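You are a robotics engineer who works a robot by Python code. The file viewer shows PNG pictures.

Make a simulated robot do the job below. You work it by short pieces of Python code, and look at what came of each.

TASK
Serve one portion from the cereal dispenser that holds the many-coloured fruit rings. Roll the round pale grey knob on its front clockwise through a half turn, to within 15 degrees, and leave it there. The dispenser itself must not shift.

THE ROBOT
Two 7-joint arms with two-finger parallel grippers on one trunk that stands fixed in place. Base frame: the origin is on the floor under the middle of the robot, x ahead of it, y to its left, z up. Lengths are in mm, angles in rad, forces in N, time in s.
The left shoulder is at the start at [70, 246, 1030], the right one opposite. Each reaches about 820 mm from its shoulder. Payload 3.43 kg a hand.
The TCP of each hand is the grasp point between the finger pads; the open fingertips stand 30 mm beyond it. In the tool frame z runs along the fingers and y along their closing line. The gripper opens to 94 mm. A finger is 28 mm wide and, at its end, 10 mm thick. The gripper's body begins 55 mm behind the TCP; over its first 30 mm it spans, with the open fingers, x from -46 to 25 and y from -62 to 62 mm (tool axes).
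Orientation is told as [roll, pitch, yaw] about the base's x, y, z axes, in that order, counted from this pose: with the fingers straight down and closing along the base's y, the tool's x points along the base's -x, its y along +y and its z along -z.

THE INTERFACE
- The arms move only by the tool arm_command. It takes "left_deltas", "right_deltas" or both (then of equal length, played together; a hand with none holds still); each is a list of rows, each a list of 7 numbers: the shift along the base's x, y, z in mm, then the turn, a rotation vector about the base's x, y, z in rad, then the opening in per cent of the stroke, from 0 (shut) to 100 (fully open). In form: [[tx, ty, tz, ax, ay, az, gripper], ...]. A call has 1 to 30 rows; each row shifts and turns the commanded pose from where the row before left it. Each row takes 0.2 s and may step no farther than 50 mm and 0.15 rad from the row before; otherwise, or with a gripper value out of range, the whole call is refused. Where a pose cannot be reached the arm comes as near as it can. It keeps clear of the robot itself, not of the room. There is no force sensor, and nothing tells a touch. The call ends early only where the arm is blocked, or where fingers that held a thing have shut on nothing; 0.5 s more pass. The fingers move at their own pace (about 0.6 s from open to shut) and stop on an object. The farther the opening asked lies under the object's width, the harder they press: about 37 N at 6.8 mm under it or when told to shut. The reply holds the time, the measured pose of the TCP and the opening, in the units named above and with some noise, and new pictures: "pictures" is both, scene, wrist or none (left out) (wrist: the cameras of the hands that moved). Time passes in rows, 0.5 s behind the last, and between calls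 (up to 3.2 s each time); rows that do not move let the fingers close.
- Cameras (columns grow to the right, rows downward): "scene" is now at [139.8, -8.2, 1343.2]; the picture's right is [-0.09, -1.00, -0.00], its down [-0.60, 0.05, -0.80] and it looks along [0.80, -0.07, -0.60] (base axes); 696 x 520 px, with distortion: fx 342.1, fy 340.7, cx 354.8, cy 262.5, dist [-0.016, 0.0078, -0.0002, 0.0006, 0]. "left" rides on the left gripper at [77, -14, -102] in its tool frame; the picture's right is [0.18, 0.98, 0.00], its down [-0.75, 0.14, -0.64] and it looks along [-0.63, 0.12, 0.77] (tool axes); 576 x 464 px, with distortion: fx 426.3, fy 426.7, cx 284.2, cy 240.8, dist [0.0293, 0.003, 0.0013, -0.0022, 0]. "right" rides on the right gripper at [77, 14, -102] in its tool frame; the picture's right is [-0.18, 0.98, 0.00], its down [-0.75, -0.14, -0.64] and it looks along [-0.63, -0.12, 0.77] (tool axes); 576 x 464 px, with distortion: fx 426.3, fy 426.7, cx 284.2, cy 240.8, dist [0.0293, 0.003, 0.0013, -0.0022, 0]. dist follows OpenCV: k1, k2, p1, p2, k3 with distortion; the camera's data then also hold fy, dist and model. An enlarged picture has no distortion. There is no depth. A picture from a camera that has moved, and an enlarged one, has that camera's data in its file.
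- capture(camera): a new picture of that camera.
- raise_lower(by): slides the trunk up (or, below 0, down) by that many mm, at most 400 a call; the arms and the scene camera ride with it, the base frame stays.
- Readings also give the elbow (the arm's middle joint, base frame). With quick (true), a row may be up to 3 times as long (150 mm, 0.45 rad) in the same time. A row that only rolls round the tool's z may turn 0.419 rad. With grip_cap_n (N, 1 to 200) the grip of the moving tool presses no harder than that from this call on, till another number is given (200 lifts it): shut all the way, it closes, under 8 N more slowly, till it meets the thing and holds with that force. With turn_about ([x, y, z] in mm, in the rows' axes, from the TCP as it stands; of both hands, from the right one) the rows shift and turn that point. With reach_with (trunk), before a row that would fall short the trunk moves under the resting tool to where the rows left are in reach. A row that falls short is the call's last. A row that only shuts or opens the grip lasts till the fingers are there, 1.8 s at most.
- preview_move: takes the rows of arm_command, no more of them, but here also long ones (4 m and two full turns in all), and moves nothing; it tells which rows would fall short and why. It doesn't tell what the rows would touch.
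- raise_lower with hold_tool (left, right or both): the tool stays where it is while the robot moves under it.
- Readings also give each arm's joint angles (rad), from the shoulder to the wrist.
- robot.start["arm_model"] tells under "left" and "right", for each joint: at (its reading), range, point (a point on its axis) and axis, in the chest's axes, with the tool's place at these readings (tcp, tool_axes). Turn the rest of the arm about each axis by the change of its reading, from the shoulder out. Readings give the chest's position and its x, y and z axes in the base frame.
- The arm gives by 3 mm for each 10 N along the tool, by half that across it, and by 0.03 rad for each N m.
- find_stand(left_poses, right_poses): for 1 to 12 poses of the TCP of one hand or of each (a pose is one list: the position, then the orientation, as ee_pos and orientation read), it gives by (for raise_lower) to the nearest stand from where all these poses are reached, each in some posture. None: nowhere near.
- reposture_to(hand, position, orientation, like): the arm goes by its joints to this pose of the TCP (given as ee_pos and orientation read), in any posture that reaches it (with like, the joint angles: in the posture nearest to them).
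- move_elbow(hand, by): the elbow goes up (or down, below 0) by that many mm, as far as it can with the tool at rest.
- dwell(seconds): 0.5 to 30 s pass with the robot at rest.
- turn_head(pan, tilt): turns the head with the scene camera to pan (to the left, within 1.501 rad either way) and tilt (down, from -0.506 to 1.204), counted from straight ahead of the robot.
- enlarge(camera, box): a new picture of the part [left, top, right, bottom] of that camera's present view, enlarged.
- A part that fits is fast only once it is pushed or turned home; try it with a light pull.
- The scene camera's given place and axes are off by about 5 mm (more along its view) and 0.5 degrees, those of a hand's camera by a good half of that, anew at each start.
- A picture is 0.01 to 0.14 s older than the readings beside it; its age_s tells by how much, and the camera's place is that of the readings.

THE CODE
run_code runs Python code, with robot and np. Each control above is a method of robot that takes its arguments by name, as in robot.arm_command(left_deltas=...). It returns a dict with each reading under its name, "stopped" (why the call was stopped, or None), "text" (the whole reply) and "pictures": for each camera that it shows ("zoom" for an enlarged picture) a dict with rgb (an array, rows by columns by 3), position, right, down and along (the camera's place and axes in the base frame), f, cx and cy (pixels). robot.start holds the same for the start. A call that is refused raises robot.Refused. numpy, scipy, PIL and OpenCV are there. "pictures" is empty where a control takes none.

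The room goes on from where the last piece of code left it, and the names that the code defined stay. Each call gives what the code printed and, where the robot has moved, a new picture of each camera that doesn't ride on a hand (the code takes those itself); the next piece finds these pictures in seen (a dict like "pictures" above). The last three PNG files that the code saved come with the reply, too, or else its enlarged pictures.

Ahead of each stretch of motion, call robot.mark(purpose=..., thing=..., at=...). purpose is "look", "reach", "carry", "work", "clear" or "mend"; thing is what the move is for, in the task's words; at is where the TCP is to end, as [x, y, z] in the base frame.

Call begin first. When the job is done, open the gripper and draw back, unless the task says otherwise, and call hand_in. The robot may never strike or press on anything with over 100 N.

Request:
begin()

```text
The code runs in /workdir/runs/start0.
time_s: 0.0
left_ee_pos: [557.8, 108.8, 1195.0]
left_orientation: [0.0, -0.003, 0.001]
left_finger_gap: 94.1
left_joint angles: [2.464, -0.119, 0.407, 0.52, 0.834, -2.534, 1.337]
left_elbow: [271.0, 202.9, 1232.9]
right_ee_pos: [451.4, -287.0, 1220.6]
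right_orientation: [0.0, -0.001, -0.003]
right_finger_gap: 94.0
right_joint angles: [2.683, 0.682, 1.033, 1.255, 1.03, 2.819, 2.403]
right_elbow: [189.7, -410.1, 1240.0]
trunk travel left (down, up): [-610.0, 230.0]
chest position: [0.3, 0.7, 1029.7]
chest axes: [[1.0, -0.0002, -0.0001], [0.0002, 1.0, 0.0001], [0.0001, -0.0001, 1.0]]
head pan, tilt: [-0.089, 0.641]
at 0 s; pictures: scene
```

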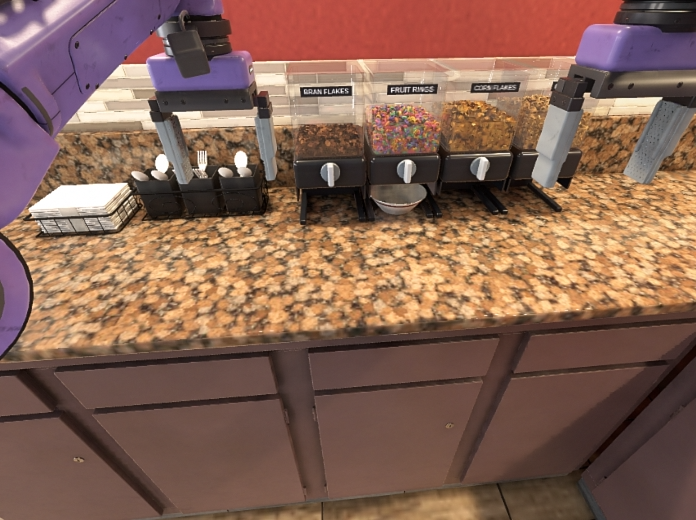

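```python
print(robot.start.keys())
print(robot.start['text'])
print(robot.start['arm_model'])
from PIL import Image
def save(p,name): Image.fromarray(p['rgb']).save(name)
r=robot.enlarge(camera='scene',box=[345,130,465,230]); z1=r['pictures']['zoom']; save(z1,'z1.png')
print({k:v for k,v in z1.items() if k!='rgb'}, z1['rgb'].shape)
r=robot.capture(camera='right'); pr0=r['pictures']['right']; save(pr0,'r0.png')
r=robot.capture(camera='left'); pl0=r['pictures']['left']; save(pl0,'l0.png')
```

```text
dict_keys(['stopped', 'text', 'time_s', 'left_ee_pos', 'left_orientation', 'left_finger_gap', 'left_joint angles', 'left_elbow', 'right_ee_pos', 'right_orientation', 'right_finger_gap', 'right_joint angles', 'right_elbow', 'trunk travel left (down, up)', 'chest position', 'chest axes', 'head pan, tilt', 'pictures', 'arm_model'])
time_s: 0.0
left_ee_pos: [557.8, 108.8, 1195.0]
left_orientation: [0.0, -0.003, 0.001]
left_finger_gap: 94.1
left_joint angles: [2.464, -0.119, 0.407, 0.52, 0.834, -2.534, 1.337]
left_elbow: [271.0, 202.9, 1232.9]
right_ee_pos: [451.4, -287.0, 1220.6]
right_orientation: [0.0, -0.001, -0.003]
right_finger_gap: 94.0
right_joint angles: [2.683, 0.682, 1.033, 1.255, 1.03, 2.819, 2.403]
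right_elbow: [189.7, -410.1, 1240.0]
trunk travel left (down, up): [-610.0, 230.0]
chest position: [0.3, 0.7, 1029.7]
chest axes: [[1.0, -0.0002, -0.0001], [0.0002, 1.0, 0.0001], [0.0001, -0.0001, 1.0]]
head pan, tilt: [-0.089, 0.641]
{'left': {'at': [2.46388, -0.11833, 0.40701, 0.52028, 0.83374, -2.53387, 1.33657], 'range': [[-1.15192, 2.96706], [-0.40143, 2.56563], [-2.56563, 2.56563], [0.03491, 2.51327], [-2.86234, 2.86234], [-2.86234, 2.86234], [-3.00197, 3.00197]], 'point': [[69.9, 177.2, 0.1], [69.9, 246.4, 0.1], [123.9, 236.2, 67.2], [270.5, 200.6, 205.9], [356.3, 177.1, 272.3], [556.7, 109.4, 355.8], [556.8, 109.4, 300.8]], 'axis': [[0.0, -1.0, 0.0001], [-0.7791, 0.0001, 0.627], [-0.6226, 0.1179, -0.7736], [0.3764, 0.9119, -0.1639], [-0.8813, 0.2977, -0.3671], [-0.8431, -0.2006, 0.4989], [-0.0017, 0.0006, 1.0]], 'slides': [False, False, False, False, False, False, False], 'tcp': [557.1, 109.3, 165.8], 'tool_axes': [[-1.0, 0.0001, -0.0017], [0.0001, 1.0, -0.0006], [0.0017, -0.0006, -1.0]]}, 'right': {'at': [2.68187, 0.68173, 1.03341, 1.25472, 1.02905, 2.81923, 2.40262], 'range': [[-1.15192, 2.96706], [-0.40143, 2.56563], [-2.56563, 2.56563], [0.03491, 2.51327], [-2.86234, 2.86234], [-2.86234, 2.86234], [-3.00197, 3.00197]], 'point': [[69.9, -177.0, 0.1], [69.9, -246.2, 0.1], [99.8, -300.9, 60.6], [190.3, -408.8, 209.3], [276.1, -385.8, 275.9], [451.5, -286.1, 380.9], [451.6, -286.1, 325.9]], 'axis': [[0.0, -1.0, 0.0001], [0.8963, 0.0, -0.4435], [0.3444, -0.63, 0.696], [-0.6268, 0.3976, 0.6701], [0.7713, 0.4382, 0.4615], [0.584, 0.6398, -0.4997], [0.0004, 0.0004, -1.0]], 'slides': [False, False, False, False, False, False, False], 'tcp': [451.6, -286.1, 190.9], 'tool_axes': [[-1.0, 0.0008, -0.0004], [0.0008, 1.0, 0.0004], [0.0004, 0.0004, -1.0]]}}
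{'position': array([ 139.8,   -8.2, 1343.2]), 'right': array([-8.990e-02, -9.959e-01, -1.000e-04]), 'down': array([-0.5952,  0.0538, -0.8018]), 'along': array([ 0.7985, -0.072 , -0.5976]), 'f': 1755.5, 'cx': 89.7, 'cy': 684.4, 'age_s': 0.119} (517, 696, 3)
at 0 s; pictures: z1.png, r0.png, l0.png
```

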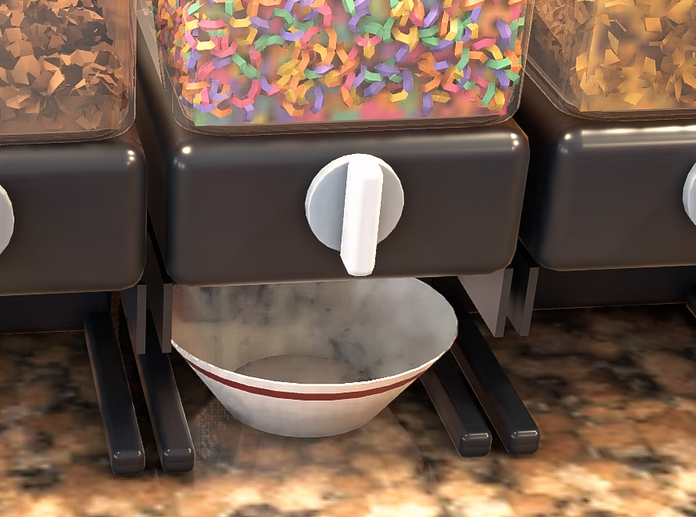

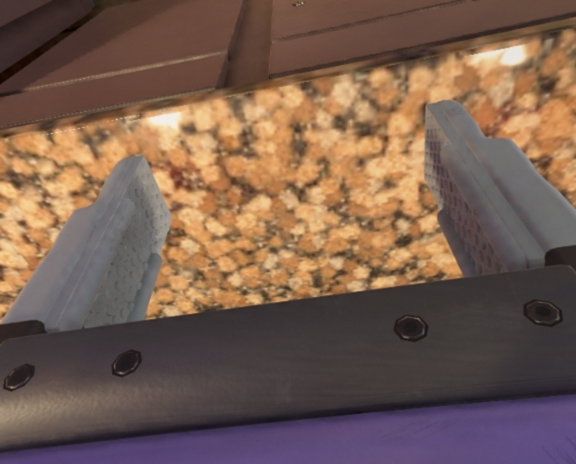

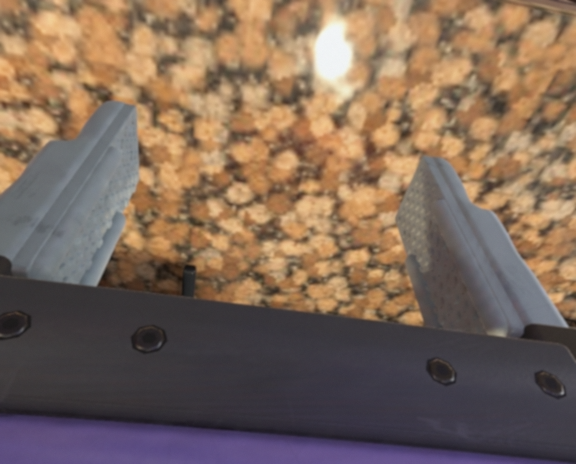

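```python
import cv2
from scipy.spatial.transform import Rotation as Rot
ps0=robot.capture(camera='scene')['pictures']['scene']
for p in (ps0,pr0,pl0): print({k:v for k,v in p.items() if k!='rgb'})
def KD(p):
    K=np.array([[p['f'],0,p['cx']],[0,p.get('fy',p['f']),p['cy']],[0,0,1]],float)
    D=np.array(p.get('dist',[0]*5),float); return K,D
def Rc(p): 
    M=np.array([p['right'],p['down'],p['along']],float)
    u,s,vt=np.linalg.svd(M); return u@vt
def proj(p,P):
    P=np.atleast_2d(np.array(P,float)); K,D=KD(p)
    Q=(P-np.array(p['position']))@Rc(p).T
    return cv2.projectPoints(Q.reshape(-1,1,3),np.zeros(3),np.zeros(3),K,D)[0].reshape(-1,2)
def ray(p,uv):
    K,D=KD(p); n=cv2.undistortPoints(np.array([[uv]],float),K,D)[0,0]
    d=Rc(p).T@np.array([n[0],n[1],1]); return np.array(p['position'],float),d/np.linalg.norm(d)
def onz(p,uv,z):
    o,d=ray(p,uv); return o+d*(z-o[2])/d[2]
def onx(p,uv,x):
    o,d=ray(p,uv); return o+d*(x-o[0])/d[0]
def tri(obs):
    A=np.zeros((3,3));b=np.zeros(3); L=[]
    for p,uv in obs:
        o,d=ray(p,uv); M=np.eye(3)-np.outer(d,d); A+=M; b+=M@o; L.append((o,M))
    P=np.linalg.solve(A,b); return P,[np.linalg.norm(M@(P-o)) for o,M in L]
def ortho(p,z,xr,yr,s=2):
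    xs=np.arange(xr[1],xr[0],-s); ys=np.arange(yr[1],yr[0],-s)
    X,Y=np.meshgrid(xs,ys,indexing='ij'); P=np.stack([X,Y,X*0+z],-1).reshape(-1,3)
    uv=proj(p,P).reshape(len(xs),len(ys),2).astype(np.float32)
    return cv2.remap(p['rgb'],uv[...,0],uv[...,1],cv2.INTER_LINEAR)
for pw,box in ((pr0,(190,130,410,270)),(pl0,(160,110,380,250))):
    us,vs=np.meshgrid(np.arange(box[0],box[2],3),np.arange(box[1],box[3],3))
    rays=np.array([ray(pw,(u,v))[1] for u,v in zip(us.ravel(),vs.ravel())]); o=np.array(pw['position'])
    g=cv2.GaussianBlur(pw['rgb'].mean(2).astype(np.float32),(0,0),2)[vs,us].ravel()
    gs=ps0['rgb'].mean(2).astype(np.float32)
    res=[]
    for z in np.arange(700,1050,2.):
        P=o+rays*((z-o[2])/rays[:,2:3]); uv=proj(ps0,P).astype(np.float32)
        for du in range(-6,7,1):
          for dv in (0,):
            h=cv2.remap(gs,uv[:,0:1]+du,uv[:,1:2]+dv,cv2.INTER_LINEAR).ravel()
            res.append((np.corrcoef(g,h)[0,1],z,du,dv))
    res.sort(reverse=True); print(res[:5])
print(tri([(ps0,(303,224)),(pl0,(189,268))]))
```

```text
{'position': array([ 139.8,   -8.2, 1343.2]), 'right': array([-8.990e-02, -9.959e-01, -1.000e-04]), 'down': array([-0.5952,  0.0538, -0.8018]), 'along': array([ 0.7985, -0.072 , -0.5976]), 'f': 342.1, 'cx': 354.8, 'cy': 262.5, 'fy': 340.7, 'dist': array([-0.016 ,  0.0078, -0.0002,  0.0006,  0.    ]), 'model': 'radial', 'age_s': 0.119}
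{'position': array([ 373.6, -273.3, 1321.6]), 'right': array([0.1842, 0.9828, 0.0012]), 'down': array([ 0.753 , -0.142 ,  0.6425]), 'along': array([ 0.6317, -0.1175, -0.7663]), 'f': 426.3, 'cx': 284.2, 'cy': 240.8, 'fy': 426.7, 'dist': array([ 0.0293,  0.003 ,  0.0013, -0.0022,  0.    ]), 'model': 'radial', 'age_s': 0.112}
{'position': array([ 479.7,   94.6, 1295.2]), 'right': array([-1.841e-01,  9.829e-01, -3.000e-04]), 'down': array([0.7534, 0.1413, 0.6423]), 'along': array([ 0.6313,  0.1181, -0.7665]), 'f': 426.3, 'cx': 284.2, 'cy': 240.8, 'fy': 426.7, 'dist': array([ 0.0293,  0.003 ,  0.0013, -0.0022,  0.    ]), 'model': 'radial', 'age_s': 0.103}
[(np.float64(0.5848934990091964), np.float64(944.0), -6, 0), (np.float64(0.5762422762569983), np.float64(942.0), -6, 0), (np.float64(0.570720067069046), np.float64(946.0), -6, 0), (np.float64(0.5427628143836932), np.float64(940.0), -6, 0), (np.float64(0.5337788841652635), np.float64(948.0), -6, 0)]
[(np.float64(0.8348851790556425), np.float64(940.0), -1, 0), (np.float64(0.8208726742111893), np.float64(942.0), -1, 0), (np.float64(0.8165905940954383), np.float64(942.0), 0, 0), (np.float64(0.8139185291195143), np.float64(938.0), -1, 0), (np.float64(0.8109243385487362), np.float64(940.0), 0, 0)]
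(array([826.06015414,  49.58605515, 946.97798518]), [np.float64(1.0823508042114598), np.float64(1.082350804211336)])
at 0 s; pictures: none, as the robot has not moved
```

```python
for uv in [(129,476),(178,472),(477,457),(521,455)]:
    print(uv,onz(z1,uv,940).round(1))
r=robot.enlarge(camera='scene',box=[280,120,600,240]); z2=r['pictures']['zoom']; save(z2,'z2.png')
r=robot.enlarge(camera='scene',box=[385,152,430,190]); z3=r['pictures']['zoom']; save(z3,'z3.png')
for uv in [(303,225),(560,212),(505,214),(494,214)]: print(uv,onz(ps0,uv,940).round(1))
for uv in [(40,347),(300,329),(690,302)]: print(uv,onz(ps0,uv,940).round(1))
for x in (780,800,820,840,860): print(onx(z1,(354,202),x).round(1), onx(z1,(170,270),x).round(1),onx(z1,(515,260),x).round(1))
```

```text
(129, 476) [835.7 -89.  940. ]
(178, 472) [ 837.3 -111.8  940. ]
(477, 457) [ 838.6 -252.1  940. ]
(521, 455) [ 838.6 -273.   940. ]
(303, 225) [834.7  49.6 940. ]
(560, 212) [ 841.8 -581.1  940. ]
(505, 214) [ 843.9 -440.3  940. ]
(494, 214) [ 846.2 -413.4  940. ]
(40, 347) [510.  429.7 940. ]
(300, 329) [512.2  44.3 940. ]
(690, 302) [ 513.1 -619.2  940. ]
[ 780.  -168.  1088.5] [ 780.   -97.4 1063.6] [ 780.  -235.1 1062.4]
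[ 800.  -173.  1080.6] [ 800.  -100.2 1054.8] [ 800.  -242.2 1053.6]
[ 820.  -178.  1072.6] [ 820.  -103.  1046.1] [ 820.  -249.3 1044.9]
[ 840.  -183.  1064.7] [ 840.  -105.8 1037.4] [ 840.  -256.4 1036.1]
[ 860.  -187.9 1056.7] [ 860.  -108.6 1028.6] [ 860.  -263.5 1027.3]
at 0 s; pictures: z2.png, z3.png
```

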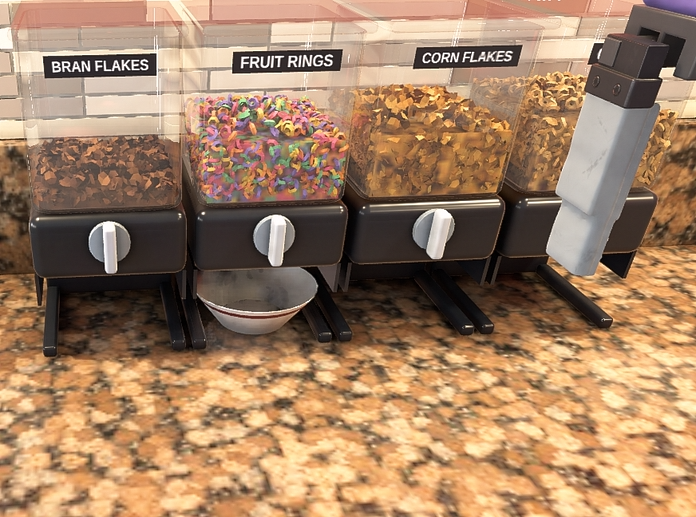

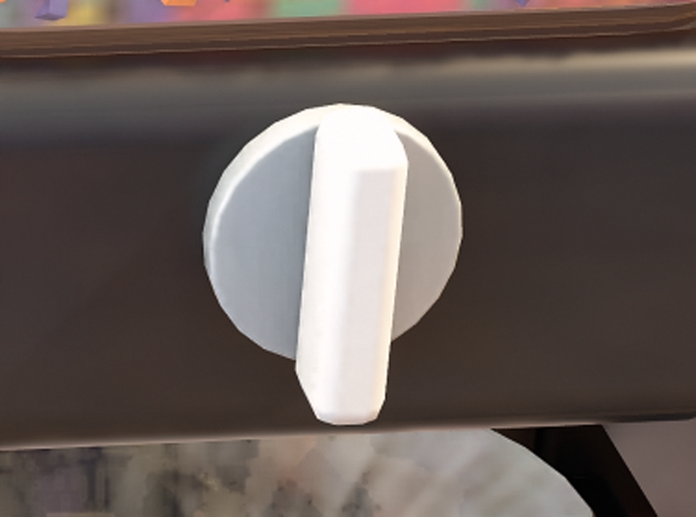

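```python
r=robot.enlarge(camera='scene',box=[120,0,300,190]); z4=r['pictures']['zoom']; save(z4,'z4.png')
p0=np.array(robot.start['right_ee_pos'])
d=np.array([740,-182,1070])-p0
for rows in ([[*d,0,-np.pi/2,0,50]],
             [[*d,0,-np.pi/2,0,50],[65,0,0,0,0,0,50],[0,0,0,np.pi/2,0,0,50],[0,0,0,np.pi/2,0,0,50]]):
    r=robot.preview_move(right_deltas=[[float(x) for x in row] for row in rows]); print(r['text']); print()
```

```text
right hand would fall short: row 1 (row 1: joint 3, 7 at its end (1 is at the shoulder); short by 124.0 mm and 0.593 rad; another posture of the arm reaches the last pose; with reach_with the robot looks for a place from which the rows are in reach)

right hand would fall short: row 1, 2, 3, 4 (row 1: joint 3, 7 at its end (1 is at the shoulder); short by 124.0 mm and 0.593 rad; another posture of the arm reaches the last pose; with reach_with the robot looks for a place from which the rows are in reach)
at 0 s; pictures: scene, z4.png
```

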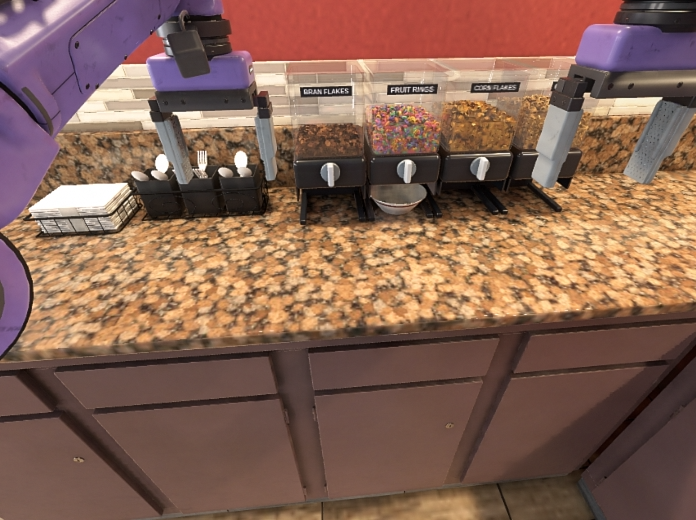

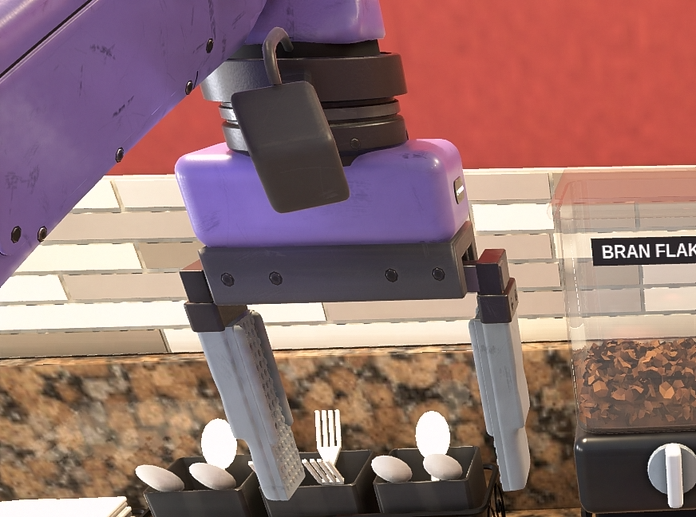

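```python
from scipy.optimize import least_squares
AM=robot.start['arm_model']; chest=np.array(robot.start['chest position'])
def fk(h,q,full=False):
    m=AM[h]; R=np.eye(3); t=np.zeros(3); pts=[]
    for i in range(7):
        a=np.array(m['axis'][i]); a/=np.linalg.norm(a); p=np.array(m['point'][i])
        pts.append(R@p+t+chest)
        Ri=Rot.from_rotvec(a*(q[i]-m['at'][i])).as_matrix()
        t=t+R@(p-Ri@p); R=R@Ri
    P=R@np.array(m['tcp'])+t+chest; RT=R@np.array(m['tool_axes']).T
    return (P,RT,np.array(pts)) if full else (P,RT)
R0=np.diag([-1.,1,-1])
def Rfwd(roll): # roll 0: camera down
    return Rot.from_rotvec([roll,0,0]).as_matrix()@Rot.from_rotvec([0,-np.pi/2,0]).as_matrix()@R0
def ik(h,P,R,q0,w=0.02):
    rg=np.array(AM[h]['range'])
    def f(q):
        p,r=fk(h,q); return np.r_[(p-P)/100,Rot.from_matrix(r@R.T).as_rotvec()*2,w*(q-q0)]
    s=least_squares(f,np.clip(q0,rg[:,0]+1e-3,rg[:,1]-1e-3),bounds=(rg[:,0],rg[:,1]))
    return s.x,np.linalg.norm(s.fun[:6])
np.set_printoptions(suppress=True,precision=2,linewidth=160)
qs=np.array(AM['right']['at']); rg=np.array(AM['right']['range'])
rng=np.random.default_rng(0)
for roll in (0,np.pi):
    print('roll',roll); out=[]
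    for k in range(25):
        q0=qs if k==0 else rng.uniform(rg[:,0],rg[:,1])
        q,e=ik('right',np.array([800,-182,1066.]),Rfwd(roll),q0,0.005)
        if e<0.02: out.append((np.abs(q-qs).sum(),q,fk('right',q,True)[2][3]))
    for o in sorted(out,key=lambda o:o[0]): print(round(o[0],1),o[1],o[2])
```

```text
roll 0
7.9 [ 2.15  0.31  0.66  1.23  0.05  0.7  -1.08] [ 318.38 -316.34 1164.28]
7.9 [ 1.96  0.47  1.03  1.23 -0.01  0.75 -1.44] [ 325.73 -352.77 1118.64]
7.9 [ 2.24  0.15  0.4   1.23  0.08  0.66 -0.79] [ 312.23 -277.7  1188.17]
8.4 [ 2.26 -0.4  -0.35  1.23  0.02  0.53  0.24] [ 296.75 -141.55 1180.01]
9.5 [ 1.56  0.54  1.7   1.23 -0.12  0.8  -1.95] [ 333.59 -369.29 1030.67]
10.0 [ 1.61  0.54  1.61  1.23 -2.83 -0.8   1.67] [ 332.94 -370.04 1042.31]
10.1 [ 1.41  0.51  1.95  1.23 -0.17  0.81 -2.14] [ 334.95 -361.94  997.46]
10.2 [ 1.57  0.54  1.68  1.23 -2.84 -0.8   1.62] [ 333.47 -369.49 1033.35]
10.5 [ 1.5   0.53  1.79  1.23 -2.86 -0.81  1.54] [ 334.23 -367.37 1018.3 ]
10.6 [ 1.32  0.47  2.1   1.23 -0.2   0.82 -2.26] [ 335.31 -353.68  977.72]
10.9 [ 1.26  0.43  2.22  1.23 -0.23  0.82 -2.35] [ 335.3  -344.92  962.46]
11.0 [ 1.24  0.42  2.24  1.23 -0.23  0.81 -2.37] [ 335.27 -343.02  959.6 ]
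11.3 [ 1.19  0.38  2.34  1.23 -0.25  0.81 -2.46] [ 334.98 -333.41  946.97]
roll 3.141592653589793
4.7 [2.12 0.35 0.72 1.23 0.04 0.71 1.99] [ 319.9  -324.87 1156.48]
4.7 [2.06 0.4  0.84 1.23 0.03 0.73 1.88] [ 322.26 -337.14 1142.78]
5.8 [ 1.7   0.54  1.47  1.23 -0.08  0.79  1.36] [ 331.58 -369.69 1060.71]
6.0 [ 1.65  0.55  1.55  1.23 -0.1   0.8   1.29] [ 332.39 -370.25 1049.59]
6.5 [ 1.52  0.54  1.75  1.23 -0.14  0.81  1.15] [ 333.94 -368.35 1022.99]
8.5 [ 1.13  0.32  2.47  1.23 -0.28  0.81  0.57] [ 334.24 -318.92  931.87]
8.8 [ 1.09  0.27  2.57  1.23 -0.3   0.8   0.48] [ 333.4  -305.78  921.23]
11.5 [ 2.26 -0.4  -0.35  1.23  0.02  0.53 -2.9 ] [ 296.79 -141.56 1179.96]
11.7 [ 2.2   0.25  0.54  1.23 -2.72 -0.68 -0.61] [ 315.85 -301.04 1175.63]
11.9 [ 2.3  -0.23 -0.11  1.23 -2.79 -0.56  0.19] [ 300.56 -182.62 1196.17]
12.0 [ 2.26 -0.4  -0.35  1.23 -2.85 -0.53  0.51] [ 296.82 -141.56 1179.92]
13.6 [ 1.51  0.53  1.77  1.23 -2.86 -0.81 -1.59] [ 334.09 -367.88 1020.69]
13.6 [ 1.5   0.53  1.79  1.23 -2.86 -0.81 -1.6 ] [ 334.19 -367.48 1018.46]
at 0 s; pictures: none, as the robot has not moved
```

```python
c=np.array(pl0['position']); a=np.array(pl0['along'])
for L in (0,10,20,30,40): print(L,proj(z4,c-L*a))
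q1,e=ik('right',np.array([740,-182,1080.]),Rfwd(0),np.array([2.1,.45,.9,1.5,0,.9,-1.3]),0.01); print(q1,e)
for s in np.linspace(0,1,11):
    P,R,pts=fk('right',qs+(q1-qs)*s,True)
    print(round(s,1),P.round(),'cam',(P+R@[100,14,-110]).round(),'wrist',pts[5].round(),'elb',pts[3].round())
```

```text
0 [[322.7  216.55]]
10 [[314.31 191.91]]
20 [[305.35 165.55]]
30 [[295.73 137.28]]
40 [[285.4 106.9]]
[ 2.2   0.55  0.85  1.56 -0.01  0.9  -1.37] 1.0118394564176172e-05
0.0 [ 452. -285. 1221.] cam [ 352. -271. 1331.] wrist [ 452. -285. 1411.] elb [ 191. -408. 1239.]
0.1 [ 492. -315. 1198.] cam [ 385. -322. 1302.] wrist [ 473. -273. 1382.] elb [ 202. -405. 1234.]
0.2 [ 530. -341. 1184.] cam [ 435. -363. 1298.] wrist [ 492. -261. 1352.] elb [ 213. -402. 1229.]
0.3 [ 568. -360. 1178.] cam [ 498. -377. 1309.] wrist [ 508. -249. 1320.] elb [ 224. -399. 1223.]
0.4 [ 605. -368. 1176.] cam [ 564. -355. 1319.] wrist [ 522. -238. 1288.] elb [ 235. -396. 1217.]
0.5 [ 641. -363. 1175.] cam [ 621. -303. 1311.] wrist [ 534. -227. 1254.] elb [ 245. -393. 1210.]
0.6 [ 674. -346. 1172.] cam [ 659. -236. 1272.] wrist [ 542. -217. 1220.] elb [ 255. -390. 1202.]
0.7 [ 702. -316. 1163.] cam [ 672. -176. 1204.] wrist [ 548. -207. 1185.] elb [ 265. -387. 1194.]
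0.8 [ 724. -277. 1145.] cam [ 664. -143. 1120.] wrist [ 552. -198. 1150.] elb [ 274. -384. 1185.]
0.9 [ 738. -231. 1118.] cam [ 646. -143. 1040.] wrist [ 552. -190. 1115.] elb [ 283. -381. 1175.]
1.0 [ 740. -182. 1080.] cam [ 630. -168.  980.] wrist [ 550. -182. 1080.] elb [ 291. -378. 1165.]
at 0 s; pictures: none, as the robot has not moved
```

```python
robot.mark(purpose='reach',thing='knob of the fruit rings dispenser',at=[745,-182,1080])
r=robot.reposture_to(hand='right',position=[745,-182,1080],orientation=[0,-np.pi/2,0],like=[float(x) for x in q1]); print(r['text'])
r=robot.capture(camera='right'); pr1=r['pictures']['right']; save(pr1,'r1.png'); print({k:v for k,v in pr1.items() if k!='rgb'})
```

```text
time_s: 4.4
left_ee_pos: [558.0, 108.7, 1194.8]
left_orientation: [0.0, -0.003, 0.001]
left_finger_gap: 94.1
left_joint angles: [2.461, -0.119, 0.407, 0.517, 0.836, -2.536, 1.339]
left_elbow: [271.0, 202.9, 1232.9]
right_ee_pos: [744.9, -183.1, 1079.7]
right_orientation: [-1.723, -1.569, 1.726]
right_finger_gap: 94.0
right_joint angles: [2.162, 0.555, 0.887, 1.532, -0.012, 0.895, -1.396]
right_elbow: [295.1, -381.4, 1158.3]
trunk travel left (down, up): [-610.0, 230.0]
chest position: [0.4, 0.7, 1029.6]
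chest axes: [[1.0, 0.0, -0.0002], [0.0, 1.0, 0.0001], [0.0002, -0.0001, 1.0]]
head pan, tilt: [-0.089, 0.641]
{'position': array([ 642.9, -168. , 1001.6]), 'right': array([-0.  ,  0.98,  0.18]), 'down': array([-0.64, -0.14,  0.75]), 'along': array([ 0.77, -0.12,  0.63]), 'f': 426.3, 'cx': 284.2, 'cy': 240.8, 'fy': 426.7, 'dist': array([ 0.03,  0.  ,  0.  , -0.  ,  0.  ]), 'model': 'radial', 'age_s': 0.133}
at 4 s; pictures: scene, r1.png
```

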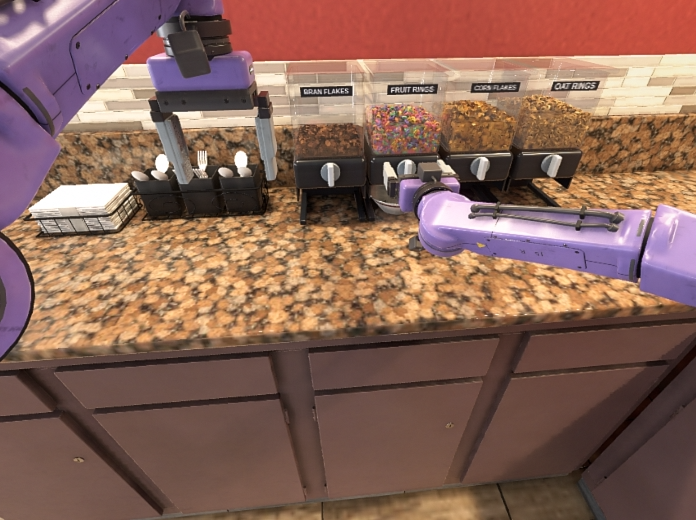

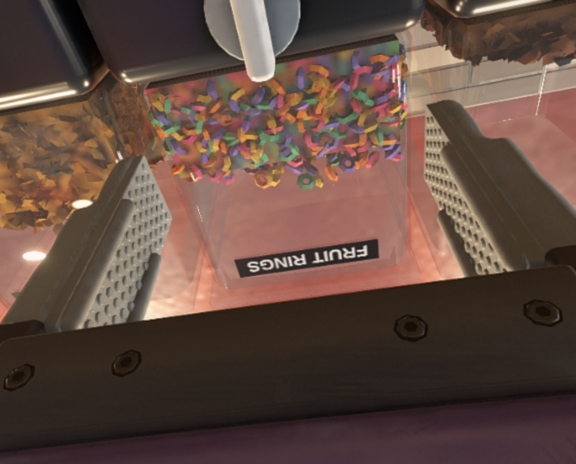

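```python
r=robot.enlarge(camera='right',box=[185,0,325,105]); w1=r['pictures']['zoom']; save(w1,'w1.png'); print(w1['rgb'].shape,{k:v for k,v in w1.items() if k!='rgb'})
r=robot.enlarge(camera='scene',box=[360,140,480,260]); z5=r['pictures']['zoom']; save(z5,'z5.png')
print(tri([(z3,(374,165)),(pr1,(262,78))]))
print(tri([(z3,(336,237)),(pr1,(252,11))]))
# label corners
for a,b in [((233,53),(378,238)),((341,50),(234,260)),((339,71),(239,279)),((233,74),(379,257))]:
    pass
for a,b in [((233,53),(379,257)),((341,50),(239,279)),((339,71),(234,260)),((233,74),(378,238))]:
    print(tri([(z2,a),(pr1,b)]))
```

```text
(461, 576, 3) {'position': array([ 642.9, -168. , 1001.6]), 'right': array([-0.  ,  0.98,  0.18]), 'down': array([-0.64, -0.14,  0.75]), 'along': array([ 0.77, -0.12,  0.63]), 'f': 1761.4, 'cx': 407.1, 'cy': 992.1, 'age_s': 0.133}
(array([ 851.74, -191.75, 1070.85]), [np.float64(0.15805934080890655), np.float64(0.1580593408089458)])
(array([ 880.02, -193.19, 1047.59]), [np.float64(0.6823544327412095), np.float64(0.6823544327412382)])
(array([ 876.75, -138.34, 1222.53]), [np.float64(0.6352859401351635), np.float64(0.635285940135187)])
(array([ 875.74, -241.57, 1223.66]), [np.float64(3.0265554573974174), np.float64(3.0265554573973623)])
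(array([ 877.8 , -241.91, 1205.87]), [np.float64(2.092862983176363), np.float64(2.092862983176424)])
(array([ 877.4 , -138.8 , 1204.87]), [np.float64(1.3145872640209824), np.float64(1.3145872640209166)])
at 4 s; pictures: w1.png, z5.png
```

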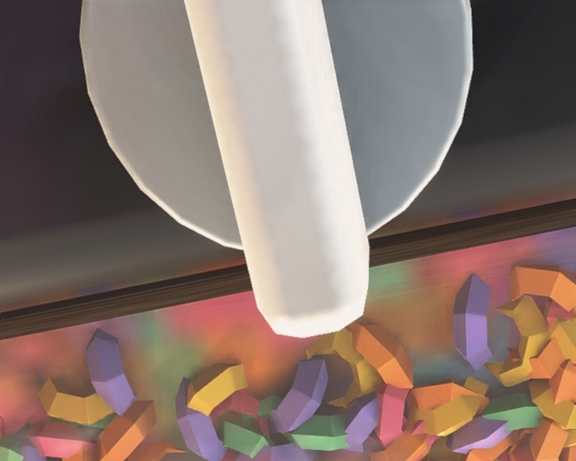

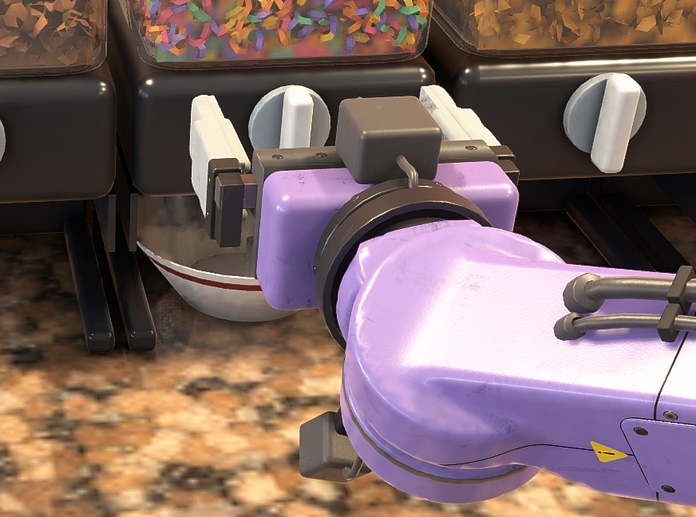

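```python
for uv in [(109,241),(274,235),(434,229)]: print(onx(z2,uv,880))
ims=[]
for p in (ps0,pr0,pl0): ims.append(ortho(p,925,(480,900),(-560,380),1))
Image.fromarray(np.vstack(ims)).save('o.png')
```

```text
[ 880.    -19.45 1048.67]
[ 880.   -193.21 1049.  ]
[ 880.   -367.07 1049.54]
at 4 s; pictures: o.png
```

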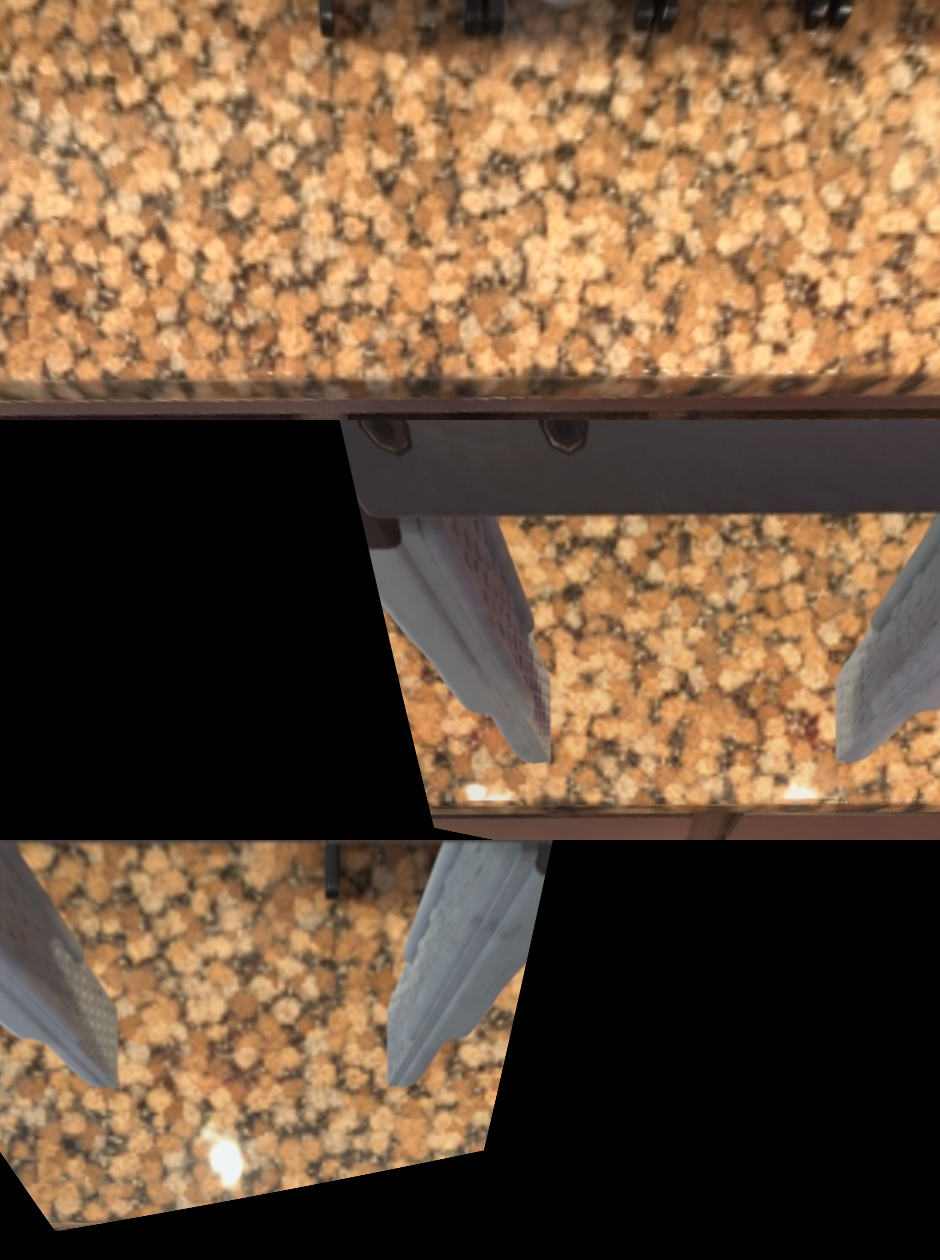

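```python
def g(im): 
    a=im.mean(2).astype(np.float32); return cv2.GaussianBlur(a,(0,0),1.5)
G=[g(i) for i in ims]
def o2P(c,r): return np.array([900-r,380-c,925.])
def match(Ga,Gb,c,r,h=25,s=30):
    T=Ga[r-h:r+h+1,c-h:c+h+1]; r0=max(0,r-h-s); c0=max(0,c-h-s)
    S=Gb[r0:r+h+s+1,c0:c+h+s+1]; M=cv2.matchTemplate(S,T,cv2.TM_CCOEFF_NORMED)
    _,mx,_,(x,y)=cv2.minMaxLoc(M)
    if not(0<x<M.shape[1]-1 and 0<y<M.shape[0]-1): return 0,0,0
    dx=(M[y,x-1]-M[y,x+1])/(2*(M[y,x-1]+M[y,x+1]-2*mx)); dy=(M[y-1,x]-M[y+1,x])/(2*(M[y-1,x]+M[y+1,x]-2*mx))
    return mx,c0+x+dx+h,r0+y+dy+h
CM=[]
for nm,Gi,p,cs,rs in (('r0',G[1],pr0,range(580,811,38),range(125,350,36)),('l0',G[2],pl0,range(150,361,40),range(85,290,38))):
    for c in cs:
        for rr in rs:
            mx,c2,r2=match(Gi,G[0],c,rr)
            if mx>0.75: CM.append((nm,proj(p,o2P(c,rr))[0],proj(ps0,o2P(c2,r2))[0],mx,c2-c,r2-rr))
for m in CM[::3]:
    P,e=tri([({'r0':pr0,'l0':pl0}[m[0]],m[1]),(ps0,m[2])]); print(m[0],round(m[3],2),round(m[4],1),round(m[5],1),P,round(e[0],1))
print(len(CM))
r=robot.enlarge(camera='scene',box=[362,75,452,160]); z6=r['pictures']['zoom']; save(z6,'z6.png')
r=robot.enlarge(camera='right',box=[130,30,420,295]); w2=r['pictures']['zoom']; save(w2,'w2.png')
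def orthox(p,x,yr,zr,s=.25):
    ys=np.arange(yr[1],yr[0],-s); zs=np.arange(zr[1],zr[0],-s)
    Z,Y=np.meshgrid(zs,ys,indexing='ij'); P=np.stack([Y*0+x,Y,Z],-1).reshape(-1,3)
    uv=proj(p,P).reshape(len(zs),len(ys),2).astype(np.float32)
    return cv2.remap(p['rgb'],uv[...,0],uv[...,1],cv2.INTER_LINEAR)
oa=orthox(z6,880,(-280,-100),(1080,1240),.33); ob=orthox(w2,880,(-280,-100),(1080,1240),.33)
Image.fromarray(np.hstack([oa,ob])).save('ox.png')
```

```text
r0 0.99 -6.9 -23.6 [ 785.18 -194.79  925.06] 8.4
r0 0.98 -7.7 -17.2 [ 675.27 -194.95  924.2 ] 7.5
r0 0.98 -8.3 -12.3 [ 565.49 -195.16  923.48] 6.6
r0 0.98 -5.6 -19.3 [ 710.07 -233.58  926.26] 7.5
r0 0.99 -7.0 -13.6 [ 601.18 -233.69  924.78] 6.7
r0 0.98 -4.0 -21.5 [ 745.05 -271.75  927.88] 7.7
r0 0.98 -5.0 -15.5 [ 635.99 -271.96  927.07] 6.7
r0 0.98 -2.0 -23.7 [ 779.32 -309.64  929.85] 7.8
r0 0.98 -3.4 -17.6 [ 670.85 -309.71  929.  ] 6.9
r0 0.99 -4.2 -12.0 [ 562.28 -310.18  928.06] 5.6
r0 0.97 -1.0 -19.8 [ 704.38 -347.03  931.92] 6.9
r0 0.98 -2.2 -13.7 [ 596.67 -347.55  930.65] 5.6
r0 0.98 0.9 -21.7 [ 738.09 -384.    934.08] 7.0
r0 0.97 -0.7 -15.8 [ 630.93 -384.28  933.1 ] 5.9
r0 0.97 2.7 -24.2 [ 771.6  -420.44  936.29] 7.2
r0 0.97 1.5 -18.2 [ 664.08 -420.33  936.33] 6.0
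r0 0.96 -0.0 -13.1 [ 558.17 -421.13  934.68] 4.8
l0 0.98 -9.0 -13.3 [725.88 225.77 943.14] 2.4
l0 0.98 -7.4 -7.3 [620.74 228.99 934.78] 2.5
l0 0.98 -7.8 -13.5 [725.34 186.82 943.85] 1.7
l0 0.97 -7.0 -18.2 [792.27 146.76 949.85] 0.5
l0 0.99 -6.2 -12.1 [690.71 148.59 941.59] 1.1
l0 0.95 -5.7 -19.0 [792.84 108.67 949.67] 0.3
l0 0.99 -4.6 -12.6 [691.   109.52 941.59] 0.2
l0 0.98 -3.9 -18.9 [795.13  70.43 947.75] 1.2
l0 0.98 -3.7 -12.6 [691.59  70.82 940.93] 0.3
l0 0.99 -2.6 -20.0 [796.35  32.06 947.07] 1.9
l0 0.97 -2.1 -12.5 [692.87  31.58 939.45] 1.0
84
at 4 s; pictures: z6.png, w2.png, ox.png
```

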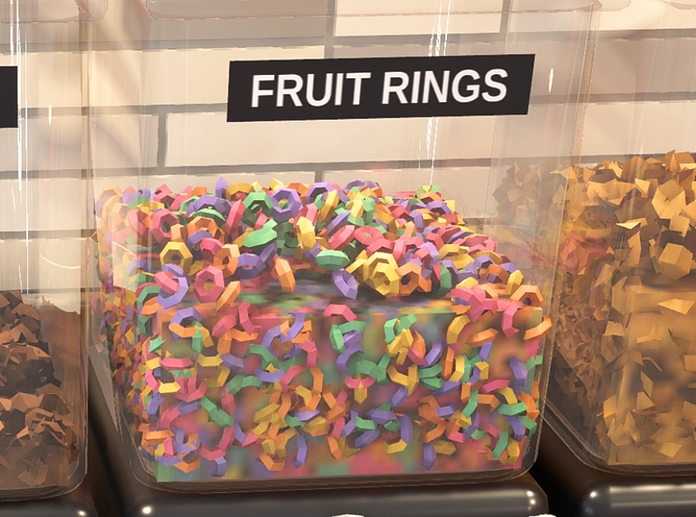

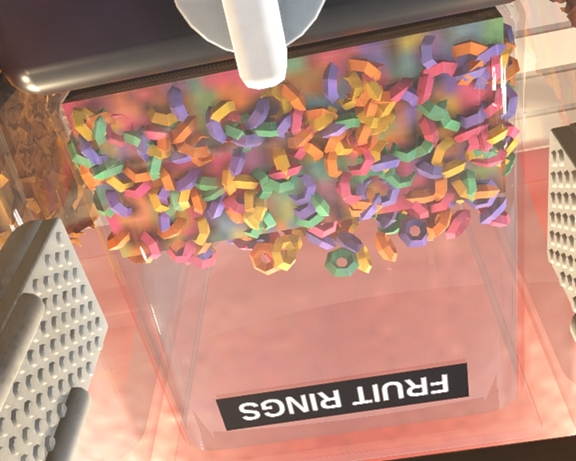

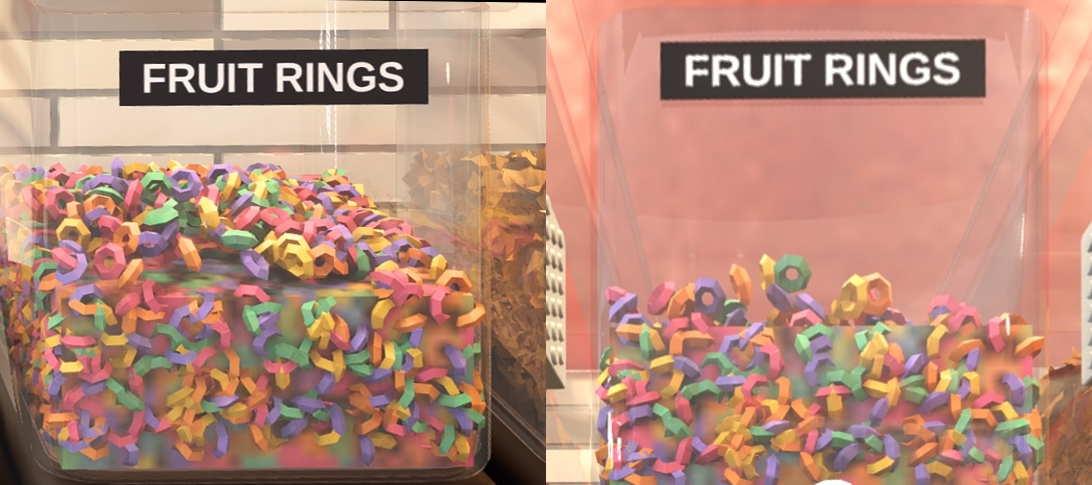

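```python
def ox2P(c,r): return np.array([880,-100-c*.33,1240-r*.33])
pairs=[((120,52),(661,42)),((428,49),(985,40)),((428,104),(986,96)),((120,106),(661,100)),
       ((366,453),(920,436)),((99,445),(654,431)),((183,455),(735,440))]
FM=[(proj(z6,ox2P(*a))[0],proj(w2,ox2P(b[0]-546,b[1]))[0]) for a,b in pairs]
def corr(p,x):
    q=dict(p); R=Rc(p); R2=Rot.from_rotvec(x[3:6]).as_matrix()@R
    q['position']=np.array(p['position'])+R.T@x[:3]; q['right'],q['down'],q['along']=R2; return q
# disc outline (front face) points
disc_w=[(80,35),(88,92),(110,145),(141,189),(181,224),(226,246),(405,211),(437,170),(461,120),(472,66),(471,10)]
disc_s=[(462,228),(456,192),(441,160),(419,134),(458,263),(443,297),(420,325),(270,350),(243,331),(223,304),(213,270),(217,232),(232,194),(257,160),(288,135)]
def resid(x,verbose=False):
    xs,xr,xl=x[0:6],x[6:12],x[12:18]; zc=x[18]; K=x[19:22]; rad=x[22]
    S=corr(ps0,xs); cams={'r0':corr(pr0,xr),'l0':corr(pl0,xl)}
    out=[]
    for m in CM: out+=list((proj(S,onz(cams[m[0]],m[1],zc))[0]-m[2])/0.5)
    Z6=corr(z6,xs); W2=corr(w2,xr); W1=corr(w1,xr); Z3=corr(z3,xs)
    def pair(A,a,B,b,s):
        P,_=tri([(A,a),(B,b)]); o,d=ray(A,a); o2,d2=ray(B,b); n=np.cross(d,d2); n/=np.linalg.norm(n)
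        out.append((o-o2)@n/s)
        if verbose: print(P,(o-o2)@n)
        return P
    PP=[pair(Z6,a,W2,b,0.7) for a,b in FM]
    pair(Z3,(375,166),W1,(314,323),0.7)
    for uv in disc_w: out.append((np.linalg.norm(onx(W1,uv,K[0])-K)-rad)/0.4)
    for uv in disc_s: out.append((np.linalg.norm(onx(Z3,uv,K[0])-K)-rad)/0.6)
    out+=list(xs/np.array([4,4,7,.007,.007,.007]))+list(xr/np.array([2,2,3,.004,.004,.004]))+list(xl/np.array([2,2,3,.004,.004,.004]))
    return np.array(out)
x0=np.r_[np.zeros(18),925,875,-192,1048,25]
s=least_squares(resid,x0,x_scale=np.r_[[1,1,1,.001,.001,.001]*3,1,1,1,1,1]); X=s.x
np.set_printoptions(precision=4)
print(X[:18].reshape(3,6),X[18:],s.cost); resid(X,True)
print(np.sqrt(np.diag(np.linalg.inv(s.jac.T@s.jac)))[18:])
Z1=corr(z1,X[:6]);Z2=corr(z2,X[:6]);S0=corr(ps0,X[:6])
for uv in [(129,476),(178,472),(477,457),(521,455)]: print(onz(Z1,uv,X[18]))
for uv in [(49,357),(606,328)]: print(onz(Z2,uv,X[18]))
for uv in [(109,241),(274,235),(434,229)]: print(onx(Z2,uv,X[19]))
```

```text
[[ 5.0895  1.1739  0.9564  0.0125  0.0044 -0.001 ]
 [ 0.3468  3.7459 -3.1091  0.0011 -0.0062 -0.0004]
 [ 1.2853  1.4641 -3.4994  0.0034 -0.0043  0.0032]] [ 915.9326  851.2798 -189.1131 1045.4613   20.9019] 85.09795625908549
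[ 860.9639 -138.2706 1214.6805] 1.2789736756416141
[ 861.3583 -238.2742 1215.3296] -0.21628335223526357
[ 861.083  -238.363  1197.6081] -0.573606139950121
[ 861.5268 -138.2972 1197.1131] 1.346170883914763
[ 851.6195 -215.8491 1088.1328] -1.0579591097376904
[ 856.4565 -133.857  1090.3953] -5.976692201062425
[ 854.2015 -159.4714 1087.3037] -3.9596017965756314
[ 830.4843 -188.9582 1066.8669] 0.5685797343025061
[2.2249 1.7039 1.7294 1.509  0.1882]
[853.6958 -92.784  915.9326]
[ 855.2115 -116.2926  915.9326]
[ 855.8462 -260.8661  915.9326]
[ 855.7474 -282.3848  915.9326]
[853.6272  51.8034 915.9326]
[ 858.8251 -596.4142  915.9326]
[ 851.2798  -20.7548 1048.3376]
[ 851.2798 -188.5615 1048.0984]
[ 851.2798 -356.2291 1048.0554]
at 4 s; pictures: none, as the robot has not moved
```

```python
FM=FM[:4]
s=least_squares(resid,X,x_scale=np.r_[[1,1,1,.001,.001,.001]*3,1,1,1,1,1]); X=s.x
print(X[:18].reshape(3,6),X[18:],s.cost); rr=resid(X,True); print(rr[168:])
def tool(r,h='right'):
    return np.array(r[h+'_ee_pos']),Rot.from_euler('xyz',r[h+'_orientation']).as_matrix()@R0
T1=(np.array([744.9,-183.1,1079.7]),Rot.from_euler('xyz',[-1.723,-1.569,1.726]).as_matrix()@R0)
def overlay(p,Ps,name,ps=None):
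    im=p['rgb'].copy()
    for q,col in ((p,(255,0,0)),(ps,(0,255,0))):
        if q is None: continue
        for uv in proj(q,Ps): cv2.circle(im,(int(round(uv[0])),int(round(uv[1]))),2,col,-1)
    Image.fromarray(im).save(name)
tips=np.array([[sx,sy*47,z] for sx in(-14,0,14) for sy in(-1,1) for z in (30,0)])
fa=robot.enlarge(camera='right',box=[80,140,200,260])['pictures']['zoom']
fb=robot.enlarge(camera='right',box=[390,85,510,215])['pictures']['zoom']
fc=robot.enlarge(camera='scene',box=[378,150,462,205])['pictures']['zoom']
Pt=T1[0]+tips@T1[1].T
overlay(fa,Pt,'fa.png',corr(fa,X[6:12]));overlay(fb,Pt,'fb.png',corr(fb,X[6:12]));overlay(fc,Pt,'fc.png',corr(fc,X[:6]))
```

```text
[[ 4.6091  4.5542  1.6948  0.0132  0.0033 -0.0013]
 [-0.3354  2.0999 -0.1604  0.0001 -0.0035 -0.0004]
 [ 1.6764  0.5153 -0.0941  0.0018 -0.0042  0.0023]] [ 909.2369  846.9492 -189.2419 1043.2082   20.6321] 10.397770167353466
[ 860.8094 -139.5634 1210.9843] -0.3944647876176641
[ 860.7397 -238.6915 1211.5364] 0.06178877465374
[ 860.1195 -238.6607 1193.8567] -0.25464874138877774
[ 861.0523 -139.5696 1193.4608] -0.3898887268074494
[ 826.0712 -188.941  1064.3693] -0.269957147390082
[-0.5635  0.0883 -0.3638 -0.557  -0.3857 -0.2674 -0.1349 -0.2844 -0.2018 -0.0814 -0.144   0.3373 -0.2267 -0.1195  0.0121  0.3537 -0.2966 -0.4829  0.0084
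  1.1546  0.2302  0.5516  0.6838 -0.2346 -0.1308  0.0645  0.1293 -0.4441 -0.5332 -0.0988  0.534   1.1523  1.1386  0.2421  1.8866  0.4675 -0.1877 -0.1677
  1.05   -0.0535  0.0216 -0.8688 -0.0965  0.8382  0.2576 -0.0314  0.446  -1.0564  0.5873]
at 4 s; pictures: fa.png, fb.png, fc.png
```

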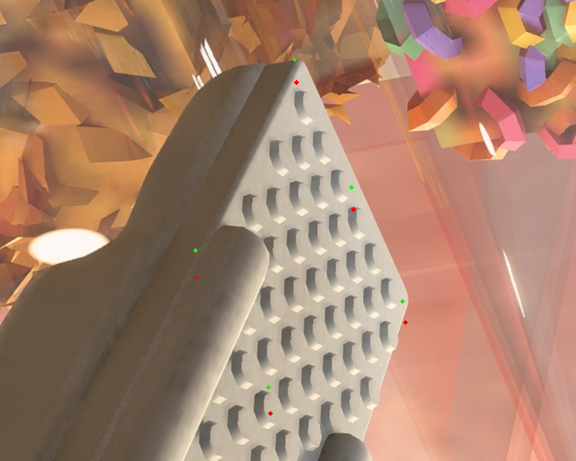

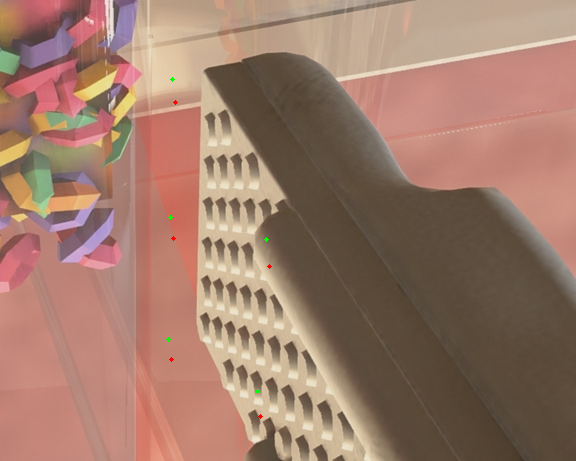

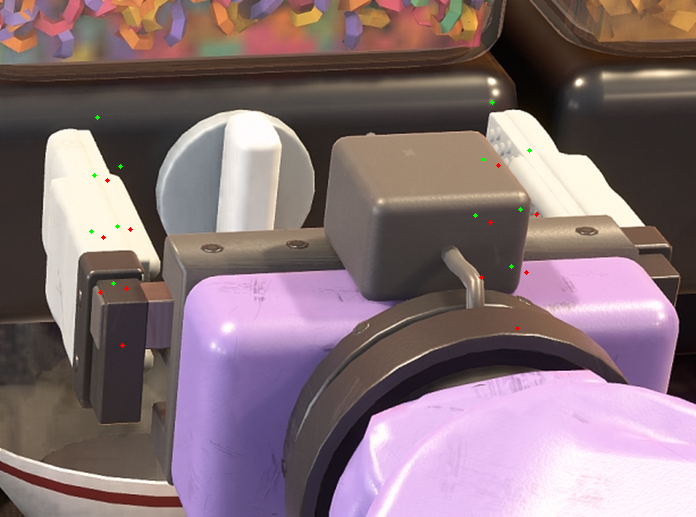

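```python
def tp(T,v): return T[0]+T[1]@np.array(v,float)
TL=tool(robot.start,'left')
def Tcam(p): # tool pose implied by the right camera's reported pose
    Rt=np.array([[-0.18,0.98,0.],[-0.75,-0.14,-0.64],[-0.63,-0.12,0.77]]); u,_,vt=np.linalg.svd(Rt); Rt=u@vt
    R=Rc(p).T@Rt; return np.array(p['position'])-R@[77,14,-102],R
print(Tcam(pr1),T1)
FT=[(fa,6,tp(T1,(14,-47,30)),(302,59)),(fa,6,tp(T1,(-14,-47,30)),(409,300)),(fb,6,tp(T1,(14,47,30)),(204,68)),(fb,6,tp(T1,(-14,47,30)),(197,331)),
    (fc,0,tp(T1,(-14,47,30)),(88,130)),(fc,0,tp(T1,(-14,-47,30)),(488,114)),
    (z4,0,tp(TL,(14,47,30)),(289,500)),(z4,0,tp(TL,(-14,47,30)),(306,471)),(z4,0,tp(TL,(14,-47,30)),(503,491))]
def resid2(x):
    out=list(resid(x))
    for p,i,P,uv in FT:
        q=corr(p,x[i:i+6]); dist=(P-q['position'])@q['along']
        out+=list((proj(q,P)[0]-uv)*dist/q['f']/0.8)
    return np.array(out)
s=least_squares(resid2,X,x_scale=np.r_[[1,1,1,.001,.001,.001]*3,1,1,1,1,1]); X=s.x
print(X[:18].reshape(3,6),X[18:],s.cost); print(s.fun[-18:]); resid(X,True)
print(np.sqrt(np.diag(np.linalg.inv(s.jac.T@s.jac)))[18:])
Z1=corr(z1,X[:6]);Z2=corr(z2,X[:6]);Z3=corr(z3,X[:6]);S0=corr(ps0,X[:6]);W1=corr(w1,X[6:12])
for uv in [(129,476),(178,472),(477,457),(521,455)]: print(onz(Z1,uv,X[18]))
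for uv in [(49,357),(606,328)]: print(onz(Z2,uv,X[18]))
for uv in [(109,241),(274,235),(434,229)]: print(onx(Z2,uv,X[19]))
xf=tri([(Z3,(375,166)),(W1,(314,323))])[0][0]
print('bar',[onx(Z3,uv,xf) for uv in [(375,168),(350,421)]],[onx(Z3,uv,xf+2) for uv in [(407,170),(386,400)]],[onx(Z3,uv,X[19]) for uv in [(315,140),(296,358)]])
print([onx(W1,uv,xf+3) for uv in [(185,0),(255,300),(322,0),(369,250)]])
```

```text
(array([ 744.8357, -181.8982, 1078.7035]), array([[ 0.0011, -0.0014,  1.    ],
       [ 0.0006,  1.    ,  0.0014],
       [-1.    ,  0.0006,  0.0011]])) (array([ 744.9, -183.1, 1079.7]), array([[ 0.0003, -0.003 ,  1.    ],
       [-0.0018,  1.    ,  0.003 ],
       [-1.    , -0.0018,  0.0003]]))
[[ 4.939   4.0743  1.6407  0.0109  0.0025 -0.003 ]
 [-2.0235  1.7289  0.9746  0.0047 -0.004  -0.0033]
 [ 1.0754  2.0621 -0.1004  0.0051 -0.003   0.0015]] [ 909.6072  848.9318 -190.8871 1044.614    20.6922] 22.417896300406188
[ 0.4374 -0.5623  0.7008 -0.233  -1.2668  0.2874 -1.2795  0.1638  1.2403 -1.1177 -0.6295 -1.097   0.0076 -0.6562  0.2782  1.8326 -1.9724 -0.4226]
[ 861.6426 -141.1963 1212.9656] -0.564507892157138
[ 861.7488 -240.5981 1213.359 ] -0.27596844091668105
[ 861.2423 -240.5609 1195.6421] -0.5626577472523141
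[ 862.0002 -141.1844 1195.4117] -0.5213687175474961
[ 828.061  -190.6333 1065.7489] -0.33135574021099456
[1.4215 0.9726 0.3895 0.4355 0.1449]
[860.9885 -95.2368 909.6072]
[ 862.4457 -119.0105  909.6072]
[ 862.5987 -265.166   909.6072]
[ 862.4256 -286.9164  909.6072]
[861.4094  50.9721 909.6072]
[ 864.4802 -604.2562  909.6072]
[ 848.9318  -22.3201 1047.4471]
[ 848.9318 -189.8534 1046.959 ]
[ 848.9318 -357.4639 1046.6665]
bar [array([ 828.061 , -190.4967, 1065.403 ]), array([ 828.061 , -190.3734, 1022.9717])] [array([ 830.061 , -196.1862, 1064.0836]), array([ 830.061 , -196.5274, 1025.4557])] [array([ 848.9318, -185.5767, 1062.1758]), array([ 848.9318, -185.5861, 1025.0218])]
[array([ 831.061 , -196.5659, 1034.8682]), array([ 831.061 , -196.7021, 1063.3129]), array([ 831.061 , -183.7933, 1037.2645]), array([ 831.061 , -183.9233, 1060.5543])]
at 4 s; pictures: none, as the robot has not moved
```

```python
cur=np.array([745,-182.5,1079.6]); goal=np.array([814,-190.6,1044.5])
n=8; t=np.linspace(0,1,n+1); sm=lambda u:3*u**2-2*u**3
fx=sm(t); fz=sm(np.clip(t/0.7,0,1))
path=np.c_[fx*(goal-cur)[0],fz*(goal-cur)[1],fz*(goal-cur)[2]]
rows=[[*map(float,d),0,0,0,36] for d in np.diff(path,axis=0)]
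print(robot.preview_move(right_deltas=rows+[[0,0,0,np.pi/12,0,0,36]]*12)['text'])
```

```text
every row is in reach
at 4 s; pictures: scene
```

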